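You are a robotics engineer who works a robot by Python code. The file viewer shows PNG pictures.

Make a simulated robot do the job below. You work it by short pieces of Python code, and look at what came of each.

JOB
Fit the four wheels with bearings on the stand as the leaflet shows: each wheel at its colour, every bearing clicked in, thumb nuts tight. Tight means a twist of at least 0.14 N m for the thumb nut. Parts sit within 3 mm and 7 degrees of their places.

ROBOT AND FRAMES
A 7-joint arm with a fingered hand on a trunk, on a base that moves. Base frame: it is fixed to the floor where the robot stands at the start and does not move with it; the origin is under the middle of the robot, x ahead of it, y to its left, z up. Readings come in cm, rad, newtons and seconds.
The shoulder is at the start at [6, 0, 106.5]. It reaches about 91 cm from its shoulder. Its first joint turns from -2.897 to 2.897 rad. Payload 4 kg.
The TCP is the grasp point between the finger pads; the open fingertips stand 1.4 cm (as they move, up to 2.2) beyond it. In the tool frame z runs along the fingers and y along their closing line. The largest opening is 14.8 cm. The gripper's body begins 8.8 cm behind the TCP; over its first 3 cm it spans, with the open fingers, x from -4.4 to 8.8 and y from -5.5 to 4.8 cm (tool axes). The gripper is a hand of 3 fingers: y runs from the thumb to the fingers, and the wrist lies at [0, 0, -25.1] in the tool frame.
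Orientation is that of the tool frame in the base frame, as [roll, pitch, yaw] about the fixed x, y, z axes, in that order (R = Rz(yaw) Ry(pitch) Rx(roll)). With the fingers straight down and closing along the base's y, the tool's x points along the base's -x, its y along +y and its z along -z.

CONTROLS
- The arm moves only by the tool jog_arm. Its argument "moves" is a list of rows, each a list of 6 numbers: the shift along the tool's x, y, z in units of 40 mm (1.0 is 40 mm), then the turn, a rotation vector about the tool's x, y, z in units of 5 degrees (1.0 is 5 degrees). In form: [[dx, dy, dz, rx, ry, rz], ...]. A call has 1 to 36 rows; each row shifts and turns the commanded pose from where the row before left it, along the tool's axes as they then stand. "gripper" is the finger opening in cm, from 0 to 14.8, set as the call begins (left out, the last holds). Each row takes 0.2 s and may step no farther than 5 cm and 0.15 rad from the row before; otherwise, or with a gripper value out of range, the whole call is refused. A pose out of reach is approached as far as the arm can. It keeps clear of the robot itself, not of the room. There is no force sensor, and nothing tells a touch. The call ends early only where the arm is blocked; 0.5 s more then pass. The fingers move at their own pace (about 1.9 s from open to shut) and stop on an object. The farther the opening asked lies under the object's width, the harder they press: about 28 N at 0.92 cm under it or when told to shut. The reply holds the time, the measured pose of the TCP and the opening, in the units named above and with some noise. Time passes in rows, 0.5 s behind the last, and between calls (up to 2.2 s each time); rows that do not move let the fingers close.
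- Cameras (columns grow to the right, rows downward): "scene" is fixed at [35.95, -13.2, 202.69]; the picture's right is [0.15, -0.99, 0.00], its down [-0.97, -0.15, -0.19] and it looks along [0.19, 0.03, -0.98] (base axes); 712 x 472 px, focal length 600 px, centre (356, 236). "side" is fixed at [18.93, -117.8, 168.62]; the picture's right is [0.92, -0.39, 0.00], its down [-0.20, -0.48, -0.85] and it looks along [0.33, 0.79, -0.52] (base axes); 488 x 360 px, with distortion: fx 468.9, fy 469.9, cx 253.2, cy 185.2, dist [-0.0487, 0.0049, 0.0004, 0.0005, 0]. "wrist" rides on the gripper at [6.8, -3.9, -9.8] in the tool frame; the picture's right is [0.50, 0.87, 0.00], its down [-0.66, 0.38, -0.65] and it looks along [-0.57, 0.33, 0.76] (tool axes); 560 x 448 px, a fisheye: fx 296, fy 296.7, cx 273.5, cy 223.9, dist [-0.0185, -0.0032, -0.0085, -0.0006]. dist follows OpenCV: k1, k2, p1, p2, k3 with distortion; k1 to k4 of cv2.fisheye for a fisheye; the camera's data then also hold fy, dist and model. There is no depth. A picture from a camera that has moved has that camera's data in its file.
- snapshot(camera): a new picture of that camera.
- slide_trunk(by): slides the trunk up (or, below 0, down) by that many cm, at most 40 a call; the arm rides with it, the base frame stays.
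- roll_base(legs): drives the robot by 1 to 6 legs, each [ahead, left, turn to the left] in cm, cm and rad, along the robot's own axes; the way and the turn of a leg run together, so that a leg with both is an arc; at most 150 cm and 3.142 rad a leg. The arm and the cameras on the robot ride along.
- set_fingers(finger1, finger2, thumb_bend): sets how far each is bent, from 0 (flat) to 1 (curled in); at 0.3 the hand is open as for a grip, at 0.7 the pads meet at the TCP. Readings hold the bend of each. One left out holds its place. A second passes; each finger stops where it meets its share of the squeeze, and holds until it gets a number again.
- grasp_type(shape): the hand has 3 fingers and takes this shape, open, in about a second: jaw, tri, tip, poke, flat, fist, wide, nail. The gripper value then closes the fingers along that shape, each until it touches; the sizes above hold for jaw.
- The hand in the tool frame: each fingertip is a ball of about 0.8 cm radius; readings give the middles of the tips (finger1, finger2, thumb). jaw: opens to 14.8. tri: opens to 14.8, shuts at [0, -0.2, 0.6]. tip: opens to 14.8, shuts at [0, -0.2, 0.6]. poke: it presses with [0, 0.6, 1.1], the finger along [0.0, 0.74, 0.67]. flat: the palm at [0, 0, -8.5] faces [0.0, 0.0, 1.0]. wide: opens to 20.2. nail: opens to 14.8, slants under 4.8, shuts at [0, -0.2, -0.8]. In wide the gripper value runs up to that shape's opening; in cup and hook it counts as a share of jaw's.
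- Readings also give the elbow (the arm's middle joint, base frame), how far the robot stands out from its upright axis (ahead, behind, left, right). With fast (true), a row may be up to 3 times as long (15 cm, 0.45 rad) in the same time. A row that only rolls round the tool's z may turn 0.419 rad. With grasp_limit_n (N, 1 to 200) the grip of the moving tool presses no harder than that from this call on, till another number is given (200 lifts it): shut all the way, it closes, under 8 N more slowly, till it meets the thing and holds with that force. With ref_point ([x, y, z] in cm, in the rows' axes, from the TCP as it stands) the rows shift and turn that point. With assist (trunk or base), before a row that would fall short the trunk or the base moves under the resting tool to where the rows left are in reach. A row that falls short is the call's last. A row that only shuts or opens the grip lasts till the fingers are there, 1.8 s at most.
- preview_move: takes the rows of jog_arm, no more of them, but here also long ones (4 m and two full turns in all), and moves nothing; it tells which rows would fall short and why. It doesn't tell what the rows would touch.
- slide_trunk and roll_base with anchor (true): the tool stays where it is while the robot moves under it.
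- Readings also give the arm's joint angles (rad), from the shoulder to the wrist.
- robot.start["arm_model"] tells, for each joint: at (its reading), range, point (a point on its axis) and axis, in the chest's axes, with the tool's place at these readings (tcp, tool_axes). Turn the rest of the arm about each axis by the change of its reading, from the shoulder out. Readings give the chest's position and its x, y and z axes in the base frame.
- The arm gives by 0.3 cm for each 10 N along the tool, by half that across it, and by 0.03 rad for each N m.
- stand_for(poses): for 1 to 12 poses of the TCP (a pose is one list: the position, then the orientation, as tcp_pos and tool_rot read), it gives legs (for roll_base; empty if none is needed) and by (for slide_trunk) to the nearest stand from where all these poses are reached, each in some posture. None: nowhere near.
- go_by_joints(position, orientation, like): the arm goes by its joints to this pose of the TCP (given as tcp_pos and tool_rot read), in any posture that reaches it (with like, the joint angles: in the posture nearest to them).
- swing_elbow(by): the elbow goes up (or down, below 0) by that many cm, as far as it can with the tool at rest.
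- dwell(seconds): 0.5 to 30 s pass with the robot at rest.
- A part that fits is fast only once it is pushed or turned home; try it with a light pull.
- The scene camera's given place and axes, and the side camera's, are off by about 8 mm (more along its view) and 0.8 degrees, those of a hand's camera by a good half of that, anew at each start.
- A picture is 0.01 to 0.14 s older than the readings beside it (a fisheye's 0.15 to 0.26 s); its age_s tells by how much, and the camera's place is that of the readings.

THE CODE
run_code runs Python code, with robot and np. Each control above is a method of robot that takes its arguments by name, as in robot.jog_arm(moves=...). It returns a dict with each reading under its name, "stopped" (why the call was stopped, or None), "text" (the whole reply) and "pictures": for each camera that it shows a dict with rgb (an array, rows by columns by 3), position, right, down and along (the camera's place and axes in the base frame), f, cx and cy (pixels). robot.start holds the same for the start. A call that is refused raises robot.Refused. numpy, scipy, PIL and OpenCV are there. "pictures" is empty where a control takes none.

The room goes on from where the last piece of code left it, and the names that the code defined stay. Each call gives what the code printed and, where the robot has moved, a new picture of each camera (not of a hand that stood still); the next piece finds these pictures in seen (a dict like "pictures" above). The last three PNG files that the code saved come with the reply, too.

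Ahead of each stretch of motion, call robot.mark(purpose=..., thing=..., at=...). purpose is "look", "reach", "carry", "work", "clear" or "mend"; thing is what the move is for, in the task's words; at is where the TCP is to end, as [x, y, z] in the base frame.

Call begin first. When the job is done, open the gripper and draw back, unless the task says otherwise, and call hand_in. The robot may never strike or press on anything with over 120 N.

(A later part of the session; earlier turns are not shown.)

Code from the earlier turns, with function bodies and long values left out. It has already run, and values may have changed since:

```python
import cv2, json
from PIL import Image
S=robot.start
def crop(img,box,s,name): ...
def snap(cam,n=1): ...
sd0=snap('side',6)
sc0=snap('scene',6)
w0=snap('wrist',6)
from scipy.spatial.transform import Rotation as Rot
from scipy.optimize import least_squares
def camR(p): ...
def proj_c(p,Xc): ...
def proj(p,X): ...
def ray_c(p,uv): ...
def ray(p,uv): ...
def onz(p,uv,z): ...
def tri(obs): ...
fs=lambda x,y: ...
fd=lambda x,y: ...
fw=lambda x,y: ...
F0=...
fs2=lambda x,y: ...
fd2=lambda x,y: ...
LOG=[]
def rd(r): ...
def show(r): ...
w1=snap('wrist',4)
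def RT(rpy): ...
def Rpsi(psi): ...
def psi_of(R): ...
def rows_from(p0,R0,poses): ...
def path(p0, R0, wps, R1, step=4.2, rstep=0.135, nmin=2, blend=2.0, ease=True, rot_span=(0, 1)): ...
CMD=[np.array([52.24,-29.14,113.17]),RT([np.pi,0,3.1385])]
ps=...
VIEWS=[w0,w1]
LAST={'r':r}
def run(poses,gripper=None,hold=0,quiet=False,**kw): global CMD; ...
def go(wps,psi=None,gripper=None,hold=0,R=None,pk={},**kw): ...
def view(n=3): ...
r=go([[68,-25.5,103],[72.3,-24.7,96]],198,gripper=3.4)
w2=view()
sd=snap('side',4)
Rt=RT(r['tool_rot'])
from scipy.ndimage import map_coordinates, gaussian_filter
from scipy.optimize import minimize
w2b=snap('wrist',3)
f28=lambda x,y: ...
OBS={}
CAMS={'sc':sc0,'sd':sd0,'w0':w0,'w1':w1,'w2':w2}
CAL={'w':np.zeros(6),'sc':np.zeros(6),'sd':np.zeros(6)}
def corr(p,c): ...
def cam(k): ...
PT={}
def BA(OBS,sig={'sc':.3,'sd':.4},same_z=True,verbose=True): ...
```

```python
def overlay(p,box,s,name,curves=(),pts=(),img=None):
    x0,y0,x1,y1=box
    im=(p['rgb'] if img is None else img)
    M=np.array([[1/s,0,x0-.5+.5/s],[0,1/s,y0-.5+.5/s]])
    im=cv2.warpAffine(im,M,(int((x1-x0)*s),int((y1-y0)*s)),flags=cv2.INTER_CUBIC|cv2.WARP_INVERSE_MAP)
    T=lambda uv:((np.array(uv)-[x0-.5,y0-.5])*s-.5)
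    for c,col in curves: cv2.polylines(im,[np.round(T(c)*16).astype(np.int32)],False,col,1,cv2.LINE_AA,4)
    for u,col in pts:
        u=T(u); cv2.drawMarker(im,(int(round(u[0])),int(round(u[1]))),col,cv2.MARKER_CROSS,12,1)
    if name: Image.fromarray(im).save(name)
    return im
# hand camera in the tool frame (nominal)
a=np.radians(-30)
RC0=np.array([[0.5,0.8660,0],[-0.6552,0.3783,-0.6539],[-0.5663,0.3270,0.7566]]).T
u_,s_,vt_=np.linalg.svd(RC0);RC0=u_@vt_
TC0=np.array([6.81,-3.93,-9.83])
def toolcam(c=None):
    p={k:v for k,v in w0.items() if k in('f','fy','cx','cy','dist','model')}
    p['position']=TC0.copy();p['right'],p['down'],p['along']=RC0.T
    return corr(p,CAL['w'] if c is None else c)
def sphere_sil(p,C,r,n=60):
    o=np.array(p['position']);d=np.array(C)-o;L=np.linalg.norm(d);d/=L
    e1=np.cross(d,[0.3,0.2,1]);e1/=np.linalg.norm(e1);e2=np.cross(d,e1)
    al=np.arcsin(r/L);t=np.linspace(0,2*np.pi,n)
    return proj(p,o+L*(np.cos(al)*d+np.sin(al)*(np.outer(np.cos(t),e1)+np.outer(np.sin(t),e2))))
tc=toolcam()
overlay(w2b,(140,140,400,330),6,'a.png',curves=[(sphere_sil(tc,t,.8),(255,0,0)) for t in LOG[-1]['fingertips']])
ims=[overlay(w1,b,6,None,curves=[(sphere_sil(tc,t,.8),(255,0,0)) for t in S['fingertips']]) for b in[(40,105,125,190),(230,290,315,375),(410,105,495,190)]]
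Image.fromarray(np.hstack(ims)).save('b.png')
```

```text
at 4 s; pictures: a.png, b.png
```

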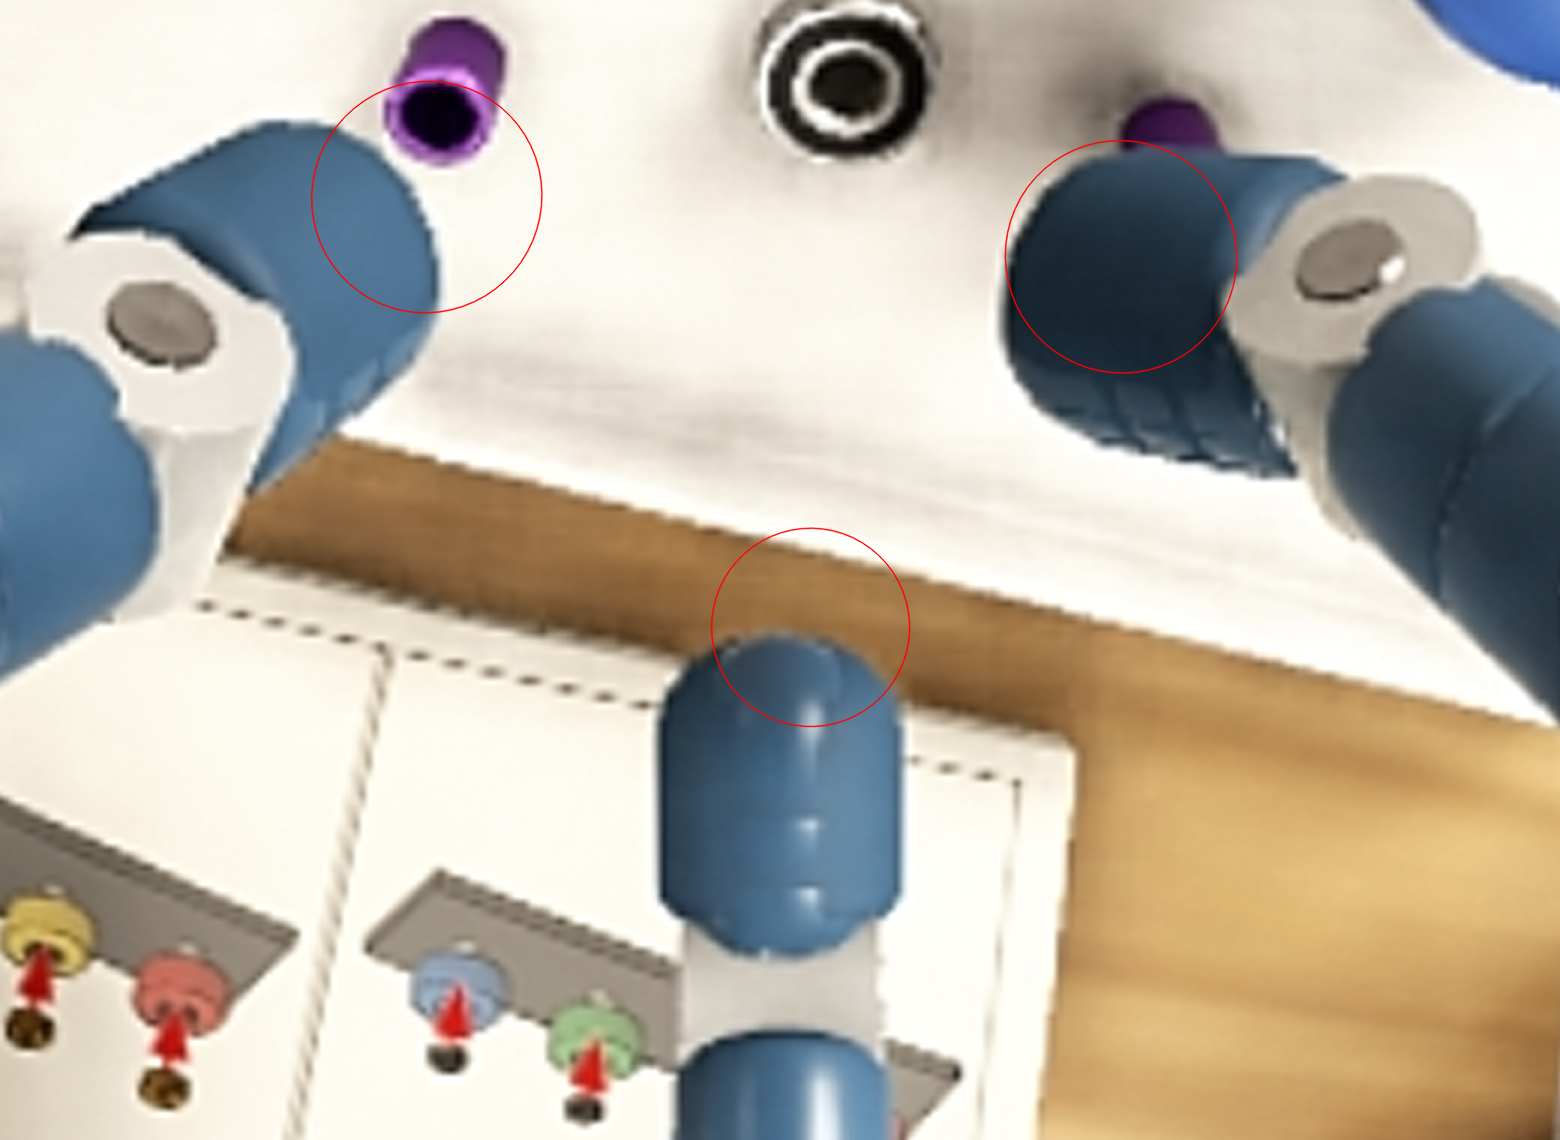

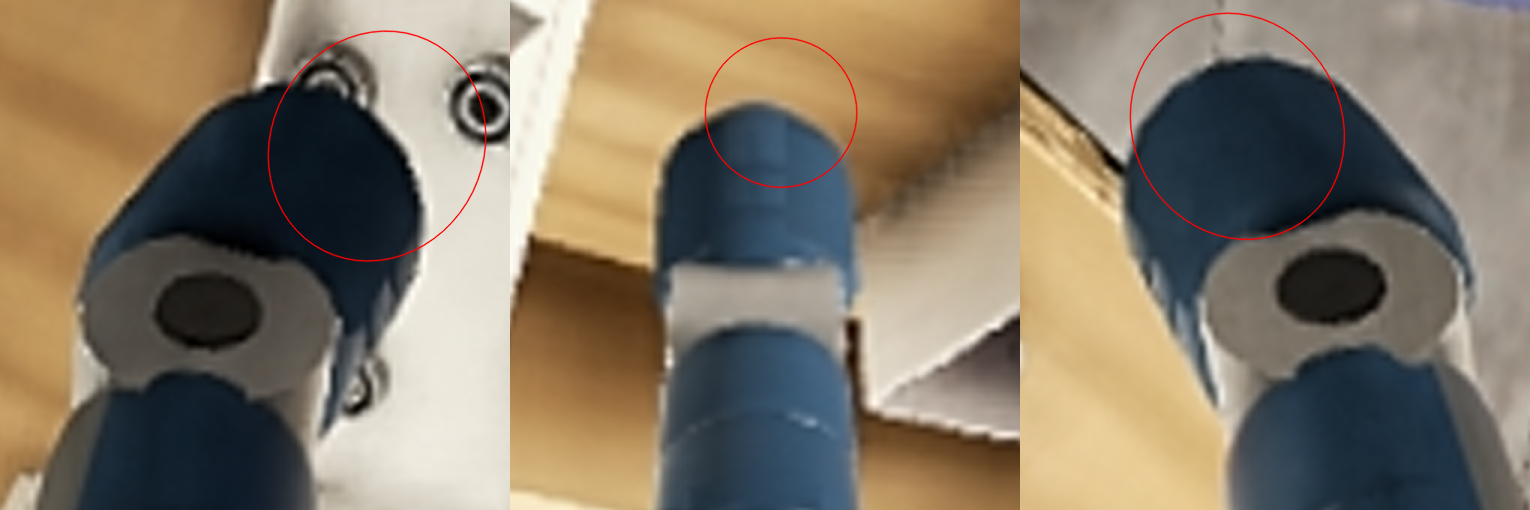

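```python
sc2=snap('scene',4); sd2=snap('side',4)
def wristpt(st): return np.array(st['tcp_pos'])+RT(st['tool_rot'])@np.array([0,0,-25.1])
W0=np.array([36.44,-15.49,138.22]); W2=wristpt(LOG[-1]); print(wristpt(S),W2)
ims=[]
for p,k,W in((sc0,'sc',W0),(sc2,'sc',W2),(sd0,'sd',W0),(sd2,'sd',W2)):
    q=corr(p,CAL[k]);u=proj(q,W)[0];h=50 if k=='sc' else 25
    b=(int(u[0])-h,int(u[1])-h,int(u[0])+h,int(u[1])+h);print(b)
    ims.append(overlay(p,b,350/h,None,curves=[(sphere_sil(q,W,3.8),(0,255,0))],pts=[(u,(0,255,0))]))
Image.fromarray(np.vstack([np.hstack(ims[:2]),np.hstack(ims[2:])])).save('a.png')
```

```text
[ 36.385 -15.485 138.26 ] [ 72.354 -24.956 121.13 ]
(336, 306, 436, 406)
(432, 66, 532, 166)
(116, 41, 166, 91)
(277, 104, 327, 154)
at 4 s; pictures: a.png
```

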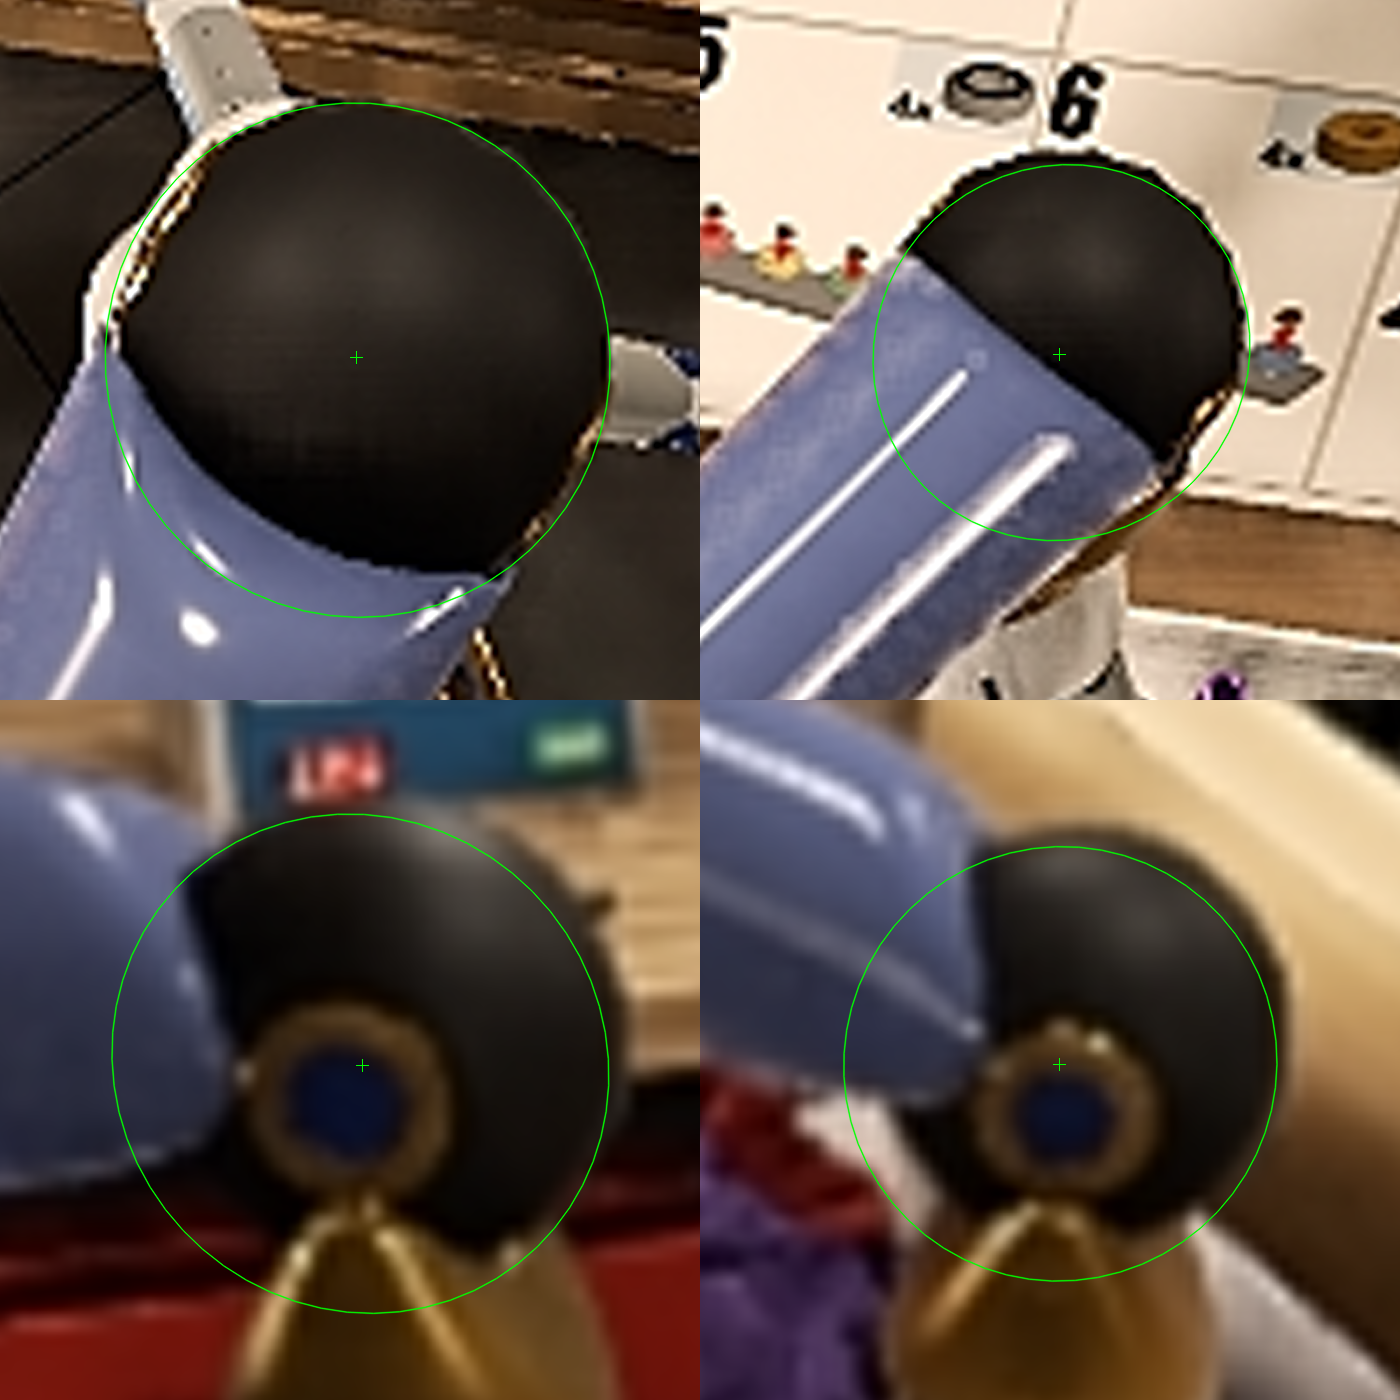

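```python
AM=S['arm_model']
def FK(q,chest=(15.87,-13.52,106.5),cyaw=-0.0032,full=False):
    R=np.eye(3);t=np.zeros(3);pts=[];axs=[]
    for i in range(7):
        a=np.array(AM['axis'][i]);a=a/np.linalg.norm(a);p=np.array(AM['point'][i])
        pts.append(R@p+t);axs.append(R@a)
        Ri=Rot.from_rotvec(a*(q[i]-AM['at'][i])).as_matrix()
        t=R@(p-Ri@p)+t;R=R@Ri
    Rc=Rot.from_euler('z',cyaw).as_matrix();c=np.array(chest)
    P=Rc@(R@np.array(AM['tcp'])+t)+c;Q=Rc@R@np.array(AM['tool_axes']).T
    if full: return P,Q,[Rc@p+c for p in pts],[Rc@a for a in axs]
    return P,Q
P,Q,pts,axs=FK(LOG[-1]['joint angles'],full=True);print(P,Rot.from_matrix(Q).as_euler('xyz'),pts[5],pts[3])
def tcp_from_cam(w):
    R=camR(w)@RC0.T; return np.array(w['position'])-R@TC0,R
for w in (w0,w1,w2):
    p,R=tcp_from_cam(w);print(p,Rot.from_matrix(R).as_euler('xyz'),p+R@[0,0,-25.1])
W2=np.array([72.33,-24.88,121.1])
SIL=[('sc',W0,[(336+x/7-.5,306+y/7-.5) for x,y in[(300,105),(400,102),(480,132),(560,198),(598,280),(610,360)]]),
('sc',W2,[(432+(x-700)/7-.5,66+y/7-.5) for x,y in[(905,245),(960,185),(1020,155),(1080,150),(1150,165),(1210,215),(1240,280),(1246,340)]]),
('sd',W0,[(116+x/14-.5,41+(y-700)/14-.5) for x,y in[(400,803),(480,825),(560,875),(615,960),(632,1040),(620,1110),(500,1250)]]),
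('sd',W2,[(277+(x-700)/14-.5,104+(y-700)/14-.5) for x,y in[(1000,833),(1080,825),(1160,843),(1240,895),(1285,980),(1290,1030),(1270,1120),(1200,1205),(900,1125),(945,1190)]])]
HUB=[(W0,-np.array(AM['axis'][5]),(116+345/14-.5,41+403/14-.5)),(W2,-axs[5],(277+363/14-.5,104+415/14-.5))]
def extra_res(x,ex):
    out=[]
    for c,W,uv in SIL:
        q=corr(CAMS[c],x[6:12] if c=='sc' else x[12:18]);d=ray(q,uv);v=W-q['position']
        out.append((np.linalg.norm(np.cross(d,v),axis=1)-ex[0])/.12)
    q=corr(CAMS['sd'],x[12:18])
    for W,a,uv in HUB: out.append((proj(q,W+a*ex[1])[0]-uv)/.5)
    out.append([(ex[1]-ex[0])/.3])
    return np.concatenate(out)
EX=np.array([3.7,3.7])
def BA(OBS,sig={'sc':.3,'sd':.4},verbose=True,more=None):
    global EX
    names=sorted({n for c,n in OBS})
    for n in names:
        if n not in PT: PT[n]=tri([(cam(c),OBS[c,m]) for c,m in OBS if m==n])[0]
    wk=sorted({c for c,n in OBS if c[0]=='w'});N=len(names)
    x0=np.r_[CAL['w'],CAL['sc'],CAL['sd'],np.concatenate([PT[n] for n in names]),np.zeros(6*len(wk)),EX]
    by={c:[n for d,n in OBS if d==c] for c in {c for c,n in OBS}}
    def res(x,ret=False):
        P=dict(zip(names,x[18:18+3*N].reshape(-1,3)));E=x[18+3*N:-2].reshape(-1,6)
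        out=[x[:3]/.4,x[3:6]/.008,x[6:9]/.9,x[9:12]/.014,x[12:15]/.9,x[15:18]/.014,(E[:,:3]/ESIG[0]).ravel(),(E[:,3:]/ESIG[1]).ravel(),extra_res(x,x[-2:])];D={}
        for c,ns in by.items():
            cc=x[:6]+E[wk.index(c)] if c[0]=='w' else (x[6:12] if c=='sc' else x[12:18])
            e=proj(corr(CAMS[c],cc),[P[n] for n in ns])-np.array([OBS[c,n] for n in ns]);D[c]=(ns,e)
            out.append(e.ravel()/sig.get(c,.35))
        for g in 'bnwstk':
            z=np.array([P[n][2] for n in names if n[0]==g])
            if len(z)>1: out.append((z-z.mean())/.02)
        if more: out.append(more(x,P))
        return (P,D,E) if ret else np.concatenate(out)
    s=least_squares(res,x0,loss='soft_l1',f_scale=2,x_scale='jac')
    P,D,E=res(s.x,True);PT.update(P);CAL['w'],CAL['sc'],CAL['sd']=s.x[:6],s.x[6:12],s.x[12:18];EX=s.x[-2:]
    for c,e in zip(wk,E): CAMS[c]['E']=e
    C=np.linalg.pinv(s.jac.T@s.jac);sdv=np.sqrt(np.diag(C))
    if verbose:
        for k,i in(('w',0),('sc',6),('sd',12)):print(k,CAL[k].round(4).tolist(),'+-',sdv[i:i+6].round(4).tolist())
        for c,(ns,e) in sorted(D.items()):print(c,'rms %.2f'%np.sqrt((e**2).mean()),[(n,x.round(1).tolist()) for n,x in zip(ns,e) if np.abs(x).max()>.8], E[wk.index(c)].round(3).tolist() if c in wk else '')
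        for i,n in enumerate(names):print(n,PT[n],sdv[18+3*i:21+3*i].round(2))
    return s
ESIG=[.05,.0015]
s=BA(OBS);print(EX,extra_res(s.x,EX).round(1))
tc=toolcam()
ims=[overlay(w1,b,6,None,curves=[(sphere_sil(tc,t,.8),(255,0,0)) for t in S['fingertips']]) for b in[(40,105,125,190),(230,290,315,375),(410,105,495,190)]]
Image.fromarray(np.hstack(ims)).save('b.png')
```

```text
[ 72.232 -24.716  96.008] [ 3.14  -0.005  2.932] [ 72.347 -24.792 121.077] [ 45.285  -9.441 130.633]
[ 36.501 -15.5   113.184] [ 3.141  0.    -3.141] [ 36.496 -15.52  138.284]
[ 52.201 -29.086 113.178] [3.14  0.001 3.138] [ 52.188 -29.116 138.278]
[ 72.177 -24.646  96.005] [ 3.138 -0.004  2.932] [ 72.259 -24.744 121.105]
w [-0.0403, -0.6616, 0.1534, 0.0019, 0.0087, 0.006] +- [0.1361, 0.1083, 0.2006, 0.0025, 0.0021, 0.0025]
sc [-0.2336, -0.3853, 0.0806, -0.0022, -0.012, -0.0025] +- [0.2854, 0.244, 0.2144, 0.0031, 0.0037, 0.0027]
sd [0.037, 0.0655, -0.0401, 0.005, 0.0051, -0.0067] +- [0.439, 0.3554, 0.2082, 0.0031, 0.0038, 0.0018]
sc rms 0.15 [] 
sd rms 0.20 [] 
w0 rms 0.20 [] [0.064, -0.023, -0.023, -0.0, 0.001, 0.002]
w1 rms 0.23 [] [-0.016, 0.009, 0.091, -0.0, -0.0, 0.001]
w2 rms 0.17 [] [-0.042, 0.005, -0.047, 0.0, -0.0, -0.002]
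b1 [74.093 -8.924 87.173] [0.18 0.17 0.18]
b2 [ 67.311 -10.245  87.17 ] [0.16 0.18 0.18]
b3 [ 72.908 -23.728  87.166] [0.14 0.15 0.18]
b4 [ 70.452 -36.44   87.169] [0.12 0.14 0.18]
b5 [ 71.499 -40.485  87.166] [0.12 0.15 0.18]
b6 [ 74.561 -46.843  87.169] [0.12 0.15 0.18]
b7 [ 65.555 -44.781  87.172] [0.12 0.15 0.18]
b8 [ 66.829 -48.909  87.17 ] [0.12 0.16 0.18]
n1 [ 55.358 -11.778  87.96 ] [0.14 0.18 0.17]
n2 [ 54.616 -29.091  87.96 ] [0.12 0.17 0.17]
n3 [ 67.894 -29.036  87.96 ] [0.13 0.15 0.17]
n4 [ 75.519 -39.197  87.952] [0.13 0.14 0.18]
wb [ 66.734 -17.221  89.253] [0.14 0.16 0.17]
wg [ 61.002 -35.762  89.255] [0.12 0.15 0.17]
wr [ 56.153 -21.076  89.255] [0.13 0.17 0.17]
wy [ 57.737 -46.248  89.262] [0.11 0.17 0.17]
[3.648 3.541] [ 0.  -0.2 -0.3  0.2  0.   0.4  0.3  0.   0.  -0.4  0.1 -0.1 -0.3  0.1 -0.9 -0.9  0.1  0.4  0.7  0.3 -0.1  1.3  0.1 -0.4  0.2  0.3  0.1  0.   0.1 -0.8 -0.2  0.4  0.3
  0.2  0.4 -0.4]
at 4 s; pictures: b.png
```

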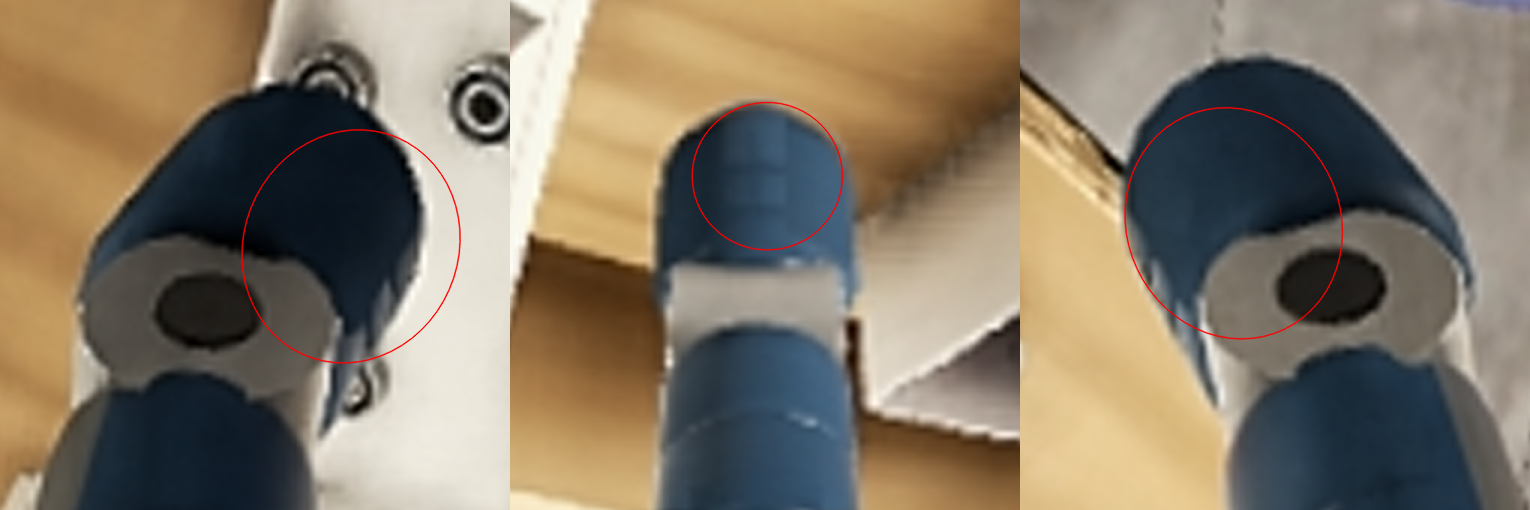

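```python
robot.mark(purpose='reach',thing='first lower bearing',at=[73.1,-23.7,88.2])
r=go([[73.1,-23.7,93],[73.1,-23.7,90.3]],198)
print(r['fingertips'],r['bend'])
w3=view(); CAMS['w3']=w3
print(tcp_from_cam(w3)[0],FK(r['joint angles'])[0])
tc=toolcam()
overlay(w3,(140,110,400,330),6,'a.png',curves=[(sphere_sil(tc,t,.8),(255,0,0)) for t in r['fingertips']],pts=[(proj(cam('w3'),PT['b3'])[0],(0,255,0))])
crop(w3['rgb'],(0,0,560,448),2.8,'b.png')
```

```text
t 5.0 stop None tcp [72.94, -23.69, 90.47] err [-0.16  0.01  0.17] rerr [ 0.001  0.004 -0.001] gap 3.26 psi 198 q7 -1.953
[[2.07, 1.36, 0.66], [-2.08, 1.35, 0.59], [0.01, -2.56, 0.59]] [0.61, 0.61, 0.61]
[ 73.021 -23.726  90.351] [ 72.915 -23.808  90.405]
at 5 s; pictures: scene, wrist, side, a.png, b.png
```

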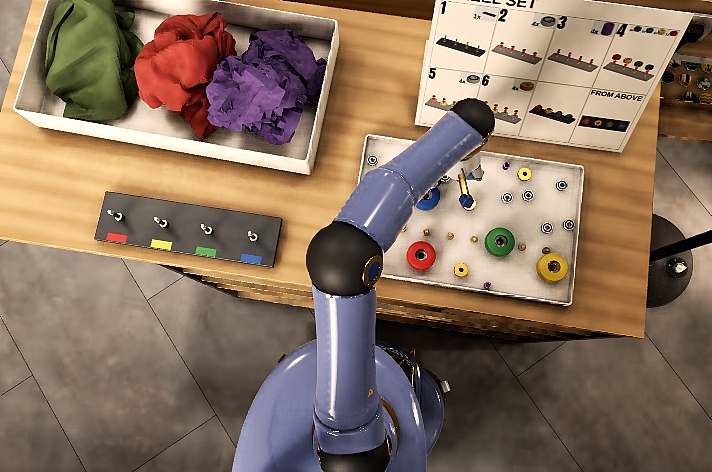

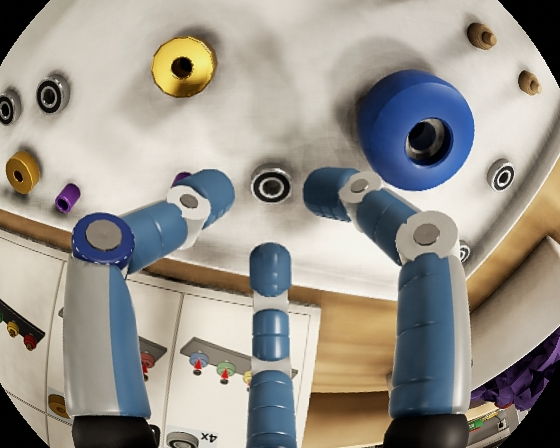

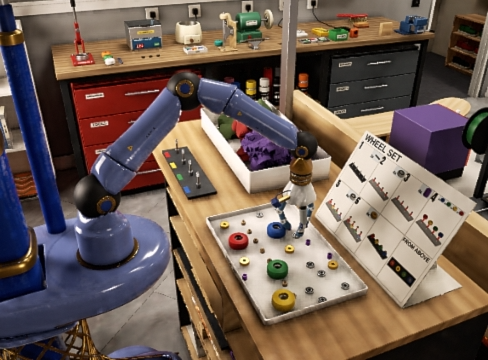

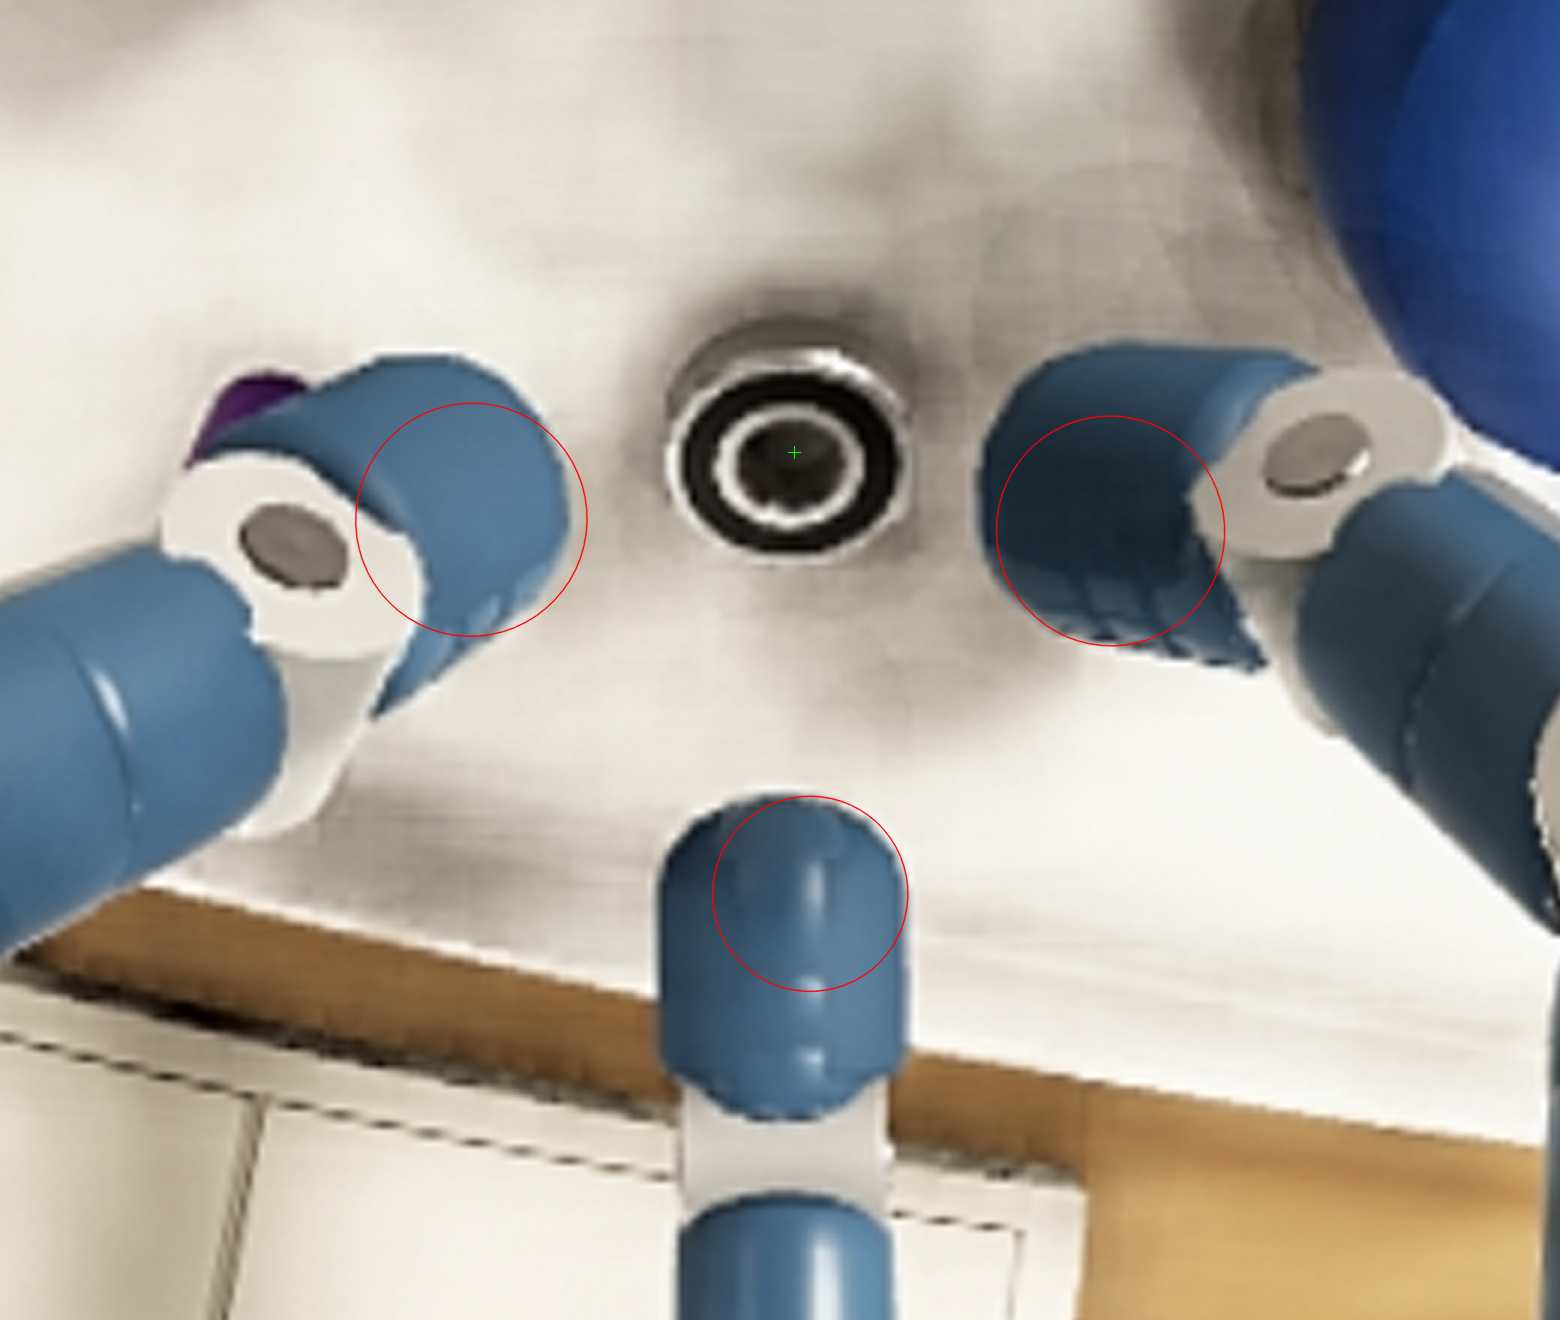

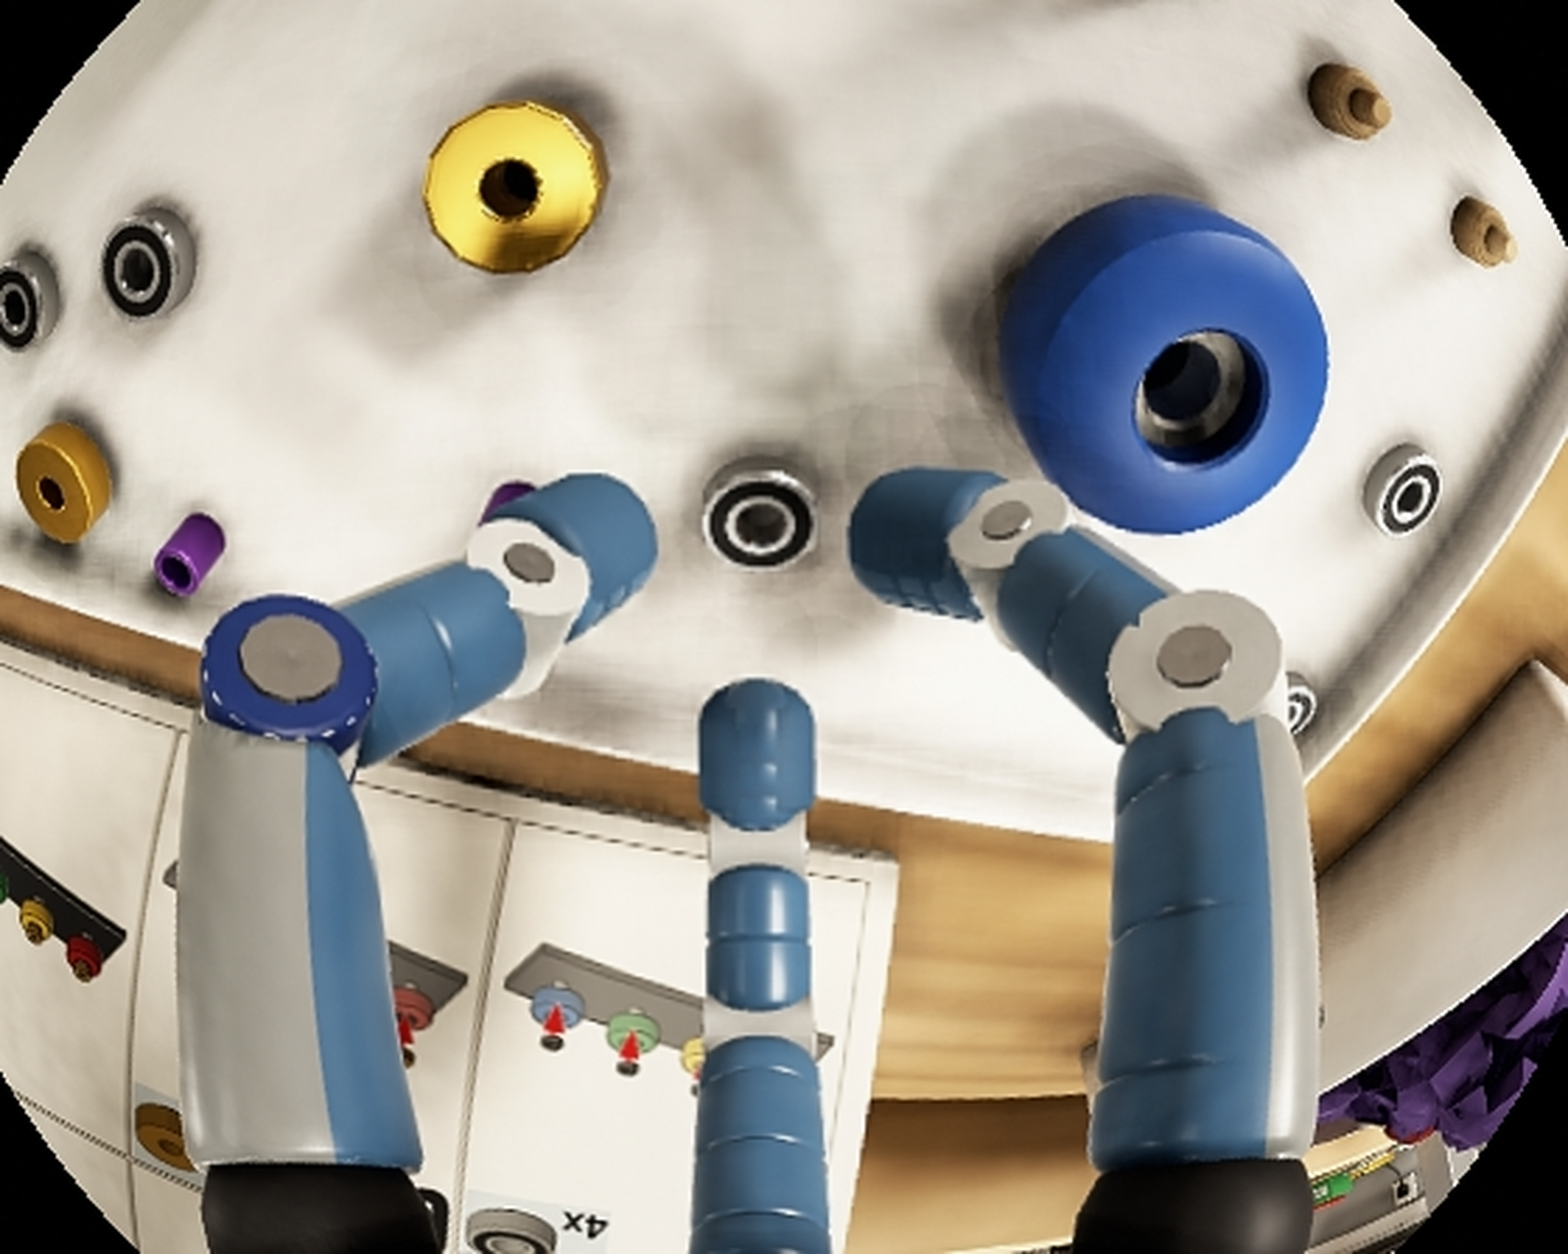

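```python
def gray(p): 
    g=p.get('rgbf',p['rgb']).astype(np.float32); return g.mean(2)
def samp(img,uv): return map_coordinates(img,[uv[:,1],uv[:,0]],order=1,mode='nearest')
def up(img): return img
def ringfit(p,C,r0,r1,img=None,n=48,nr=14,ax=None,arc=None,span=.25):
    # centre (in the plane of C) of a round pattern: least angular variance
    img=gray(p) if img is None else img
    t=np.linspace(0,2*np.pi,n,endpoint=False) if arc is None else np.radians(np.linspace(*arc,n))
    rr=np.linspace(r0,r1,nr);e1,e2=(np.array([1.,0,0]),np.array([0,1.,0])) if ax is None else ax
    G=(rr[:,None,None]*(np.cos(t)[None,:,None]*e1+np.sin(t)[None,:,None]*e2)).reshape(-1,3)
    def val(d): return samp(img,proj(p,C+d[0]*e1+d[1]*e2+G)).reshape(nr,n)
    def f(d):
        V=val(d);V=V-V.mean(0);V=V/(V.std(0)+3)
        return -(V.mean(1)**2).mean()
    best=min(((f((a,b)),a,b) for a in np.linspace(-span,span,7) for b in np.linspace(-span,span,7)))
    s=minimize(f,best[1:],method='Nelder-Mead',options=dict(xatol=1e-3,fatol=1e-5,initial_simplex=np.array(best[1:])+[[0,0],[.04,0],[0,.04]]))
    X=C+s.x[0]*e1+s.x[1]*e2
    return X,proj(p,X)[0],-s.fun,(rr,val(s.x).mean(1))
for k,u in dict(n3=(513,188),n4=(49,491),wb=(1201,396),b2=(1412,497),b3=(759,525),b4=(136,270)).items(): OBS['w3',k]=np.array(f28(*u))
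s=BA(OBS,verbose=False)
for (c,n) in list(OBS):
    if n[0]=='b' and c[0]=='w':
        p=cam(c);C=onz(p,OBS[c,n],PT[n][2])[0]
        X,uv,sc_,prof=ringfit(p,C,.45,1.05)
        print(c,n,(uv-OBS[c,n]).round(2),'%.2f'%sc_,end=' | ')
        if sc_>.5 and c in('w2','w3'): OBS[c,n]=uv
X,uv,sc_,prof=ringfit(cam('w3'),PT['b3'],.2,1.3,nr=45);print();print(np.c_[prof].round(2).tolist())
s=BA(OBS)
g=lambda P:[(140+x/6-.5,110+y/6-.5) for x,y in P]
TS=[(np.array([0,-1.]),2.48,g([(440,355),(490,372),(535,410),(562,460),(570,510),(555,570)])),
(np.array([.866,.5]),2.48,g([(1120,342),(1070,352),(1020,390),(985,440),(977,500),(990,570),(1030,620)])),
(np.array([-.866,.5]),2.48,g([(660,890),(672,850),(720,812),(785,793),(850,808),(895,850),(908,900)]))]
h=lambda b,o,P:[(b[0]+(x-o)/6-.5,b[1]+y/6-.5) for x,y in P]
TS+=[(np.array([0,-1.]),8.2,h((40,105),0,[(230,100),(290,82),(345,100),(400,150),(423,220)])),
(np.array([-.866,.5]),8.2,h((230,290),510,[(663,170),(690,130),(758,102),(825,135),(853,185)])),
(np.array([.866,.5]),8.2,h((410,105),1020,[(1124,190),(1140,130),(1195,75),(1260,57),(1320,75),(1365,110)]))]
def tres(x):
    c=CAL['w'].copy();c[:3]=x[:3];q=toolcam(c);out=[]
    for e,R,uv in TS:
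        C=np.r_[e*(R+(x[4] if R<5 else x[5])),1.4-x[3]];d=ray(q,uv)
        out.append(np.linalg.norm(np.cross(d,C-q['position']),axis=1)-x[3])
    return np.concatenate(out)
s=least_squares(tres,[0,0,0,1,0.2,0.2]);print(s.x,s.fun.round(2),np.sqrt(np.diag(np.linalg.inv(s.jac.T@s.jac)))*.04)
print(RC0@s.x[:3],RC0@CAL['w'][:3])
```

```text
w0 b1 [0.73 0.47] 0.22 | w0 b2 [-0.07  0.91] 0.44 | w0 b3 [-2.73 -0.08] 0.55 | w0 b6 [-0.42  1.08] 0.55 | w0 b7 [-0.53  0.89] 0.64 | w0 b8 [-0.64  0.62] 0.55 | w1 b1 [-1.84  0.69] 0.50 | w1 b2 [0.31 1.02] 0.60 | w1 b3 [-0.18  0.74] 0.66 | w1 b4 [-0.36  1.2 ] 0.69 | w1 b5 [-0.14  1.28] 0.73 | w1 b7 [-0.33  0.91] 0.81 | w2 b2 [0.56 0.84] 0.84 | w2 b3 [0.32 0.79] 0.85 | w2 b4 [-0.06 -0.11] 0.88 | w2 b5 [-0.56 -0.11] 0.84 | w2 b6 [-0.6   0.43] 0.81 | w3 b2 [-0.18  0.87] 0.86 | w3 b3 [0.57 0.41] 0.88 | w3 b4 [0.13 0.65] 0.84 | 
[[0.2, 30.64], [0.22, 30.91], [0.25, 31.31], [0.28, 31.7], [0.3, 31.88], [0.32, 32.56], [0.35, 34.72], [0.38, 39.81], [0.4, 49.02], [0.43, 66.64], [0.45, 94.48], [0.48, 128.67], [0.5, 160.35], [0.52, 181.1], [0.55, 185.6], [0.57, 172.82], [0.6, 145.69], [0.62, 105.06], [0.65, 64.42], [0.68, 36.99], [0.7, 24.55], [0.73, 20.31], [0.75, 20.85], [0.78, 21.41], [0.8, 20.61], [0.82, 19.38], [0.85, 20.3], [0.88, 31.53], [0.9, 58.71], [0.92, 96.9], [0.95, 134.22], [0.98, 160.28], [1.0, 171.13], [1.03, 169.74], [1.05, 162.46], [1.08, 155.32], [1.1, 149.46], [1.12, 145.42], [1.15, 141.46], [1.18, 137.46], [1.2, 134.62], [1.23, 134.31], [1.25, 134.62], [1.27, 135.57], [1.3, 136.58]]
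w [-0.0273, -0.7117, 0.0792, 0.0009, 0.0084, 0.0064] +- [0.1311, 0.0975, 0.1993, 0.0023, 0.0019, 0.0024]
sc [-0.2995, -0.4113, 0.0253, -0.0025, -0.0113, -0.0025] +- [0.2828, 0.2433, 0.2106, 0.003, 0.0037, 0.0027]
sd [0.1375, 0.1418, -0.0551, 0.0057, 0.0043, -0.0071] +- [0.4357, 0.3608, 0.2045, 0.0032, 0.0037, 0.0018]
sc rms 0.16 [] 
sd rms 0.24 [] 
w0 rms 0.25 [] [0.072, -0.027, -0.02, -0.0, 0.001, 0.001]
w1 rms 0.31 [('wb', [-0.8, -0.5])] [-0.026, 0.012, 0.096, -0.0, -0.0, 0.0]
w2 rms 0.32 [] [-0.069, 0.006, 0.004, -0.0, -0.0, -0.004]
w3 rms 7.12 [('wb', [24.6, 0.7])] [0.024, -0.001, -0.062, 0.001, 0.0, 0.002]
b1 [74.056 -8.959 87.259] [0.17 0.17 0.17]
b2 [ 67.281 -10.259  87.264] [0.15 0.17 0.17]
b3 [ 72.904 -23.736  87.253] [0.14 0.15 0.17]
b4 [ 70.428 -36.466  87.259] [0.12 0.14 0.17]
b5 [ 71.459 -40.519  87.253] [0.12 0.14 0.17]
b6 [ 74.555 -46.884  87.257] [0.12 0.15 0.17]
b7 [ 65.515 -44.808  87.256] [0.11 0.15 0.17]
b8 [ 66.793 -48.94   87.255] [0.12 0.16 0.17]
n1 [ 55.345 -11.793  87.969] [0.14 0.18 0.17]
n2 [ 54.601 -29.121  87.969] [0.12 0.16 0.17]
n3 [ 67.888 -29.038  87.965] [0.12 0.15 0.17]
n4 [ 75.498 -39.248  87.965] [0.12 0.14 0.17]
wb [ 66.73  -17.293  89.184] [0.14 0.16 0.17]
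wg [ 61.016 -35.802  89.199] [0.12 0.15 0.17]
wr [ 56.164 -21.089  89.201] [0.12 0.16 0.17]
wy [ 57.747 -46.312  89.208] [0.11 0.16 0.17]
[-0.002 -1.395 13.638  0.    -2.48  -8.2  ] [ 0.  0. -0. -0. -0. -0.  0.  0.  0.  0. -0.  0. -0. -0.  0. -0.  0.  0.  0.  0. -0. -0. -0. -0. -0. -0. -0. -0. -0.  0.  0. -0. -0. -0. -0. -0.] [0.01  0.014 0.201 0.018 0.041 0.129]
[-6.81  3.93 11.23] [ 0.408 -0.267  0.525]
at 5 s; pictures: none, as the robot has not moved
```

```python
sd3=snap('side',4);sc3=snap('scene',4);w3b=snap('wrist',3)
Image.fromarray(np.vstack([np.hstack([overlay(p,(225,180,335,275),6.5,None) for p in (sd2,sd3)]),np.hstack([overlay(p,(365,135,475,235),6.5,None) for p in (sc0,sc3)])])).save('a.png')
crop(w3b['rgb'],(0,0,560,448),2.5,'b.png')
print(tri([(corr(sd3,CAL['sd']),np.array([275,225.])),(cam('w3'),OBS['w3','wb'])]))
print(LAST['r']['text'])
```

```text
(array([ 67.705, -19.111,  89.202]), [array([-2. , -0.9]), array([-13.4,   3.8])])
clock: 5.0
tcp_pos: [72.94, -23.69, 90.47]
tool_rot: [3.141, -0.004, 2.931]
finger_gap: 3.26
shape: jaw
bend: [0.61, 0.61, 0.61]
fingertips: [[2.07, 1.36, 0.66], [-2.08, 1.35, 0.59], [0.01, -2.56, 0.59]]
joint angles: [-0.283, 0.784, -0.737, 1.517, 0.572, 1.07, -1.953]
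elbow: [47.42, -9.08, 128.55]
joints allow a turn about the tool's z of: [5.236, -2.094]
trunk travel left (down, up): [-50.0, 9.0]
robot x, y, heading: [16.52, -13.92, -0.001]
stands out: [63.6, 33.0, 32.5, 31.9]
chest position: [15.96, -13.56, 106.46]
chest axes: [[1.0, -0.0032, -0.0001], [0.0032, 1.0, -0.0001], [0.0001, 0.0001, 1.0]]
at 5 s; pictures: a.png, b.png
```

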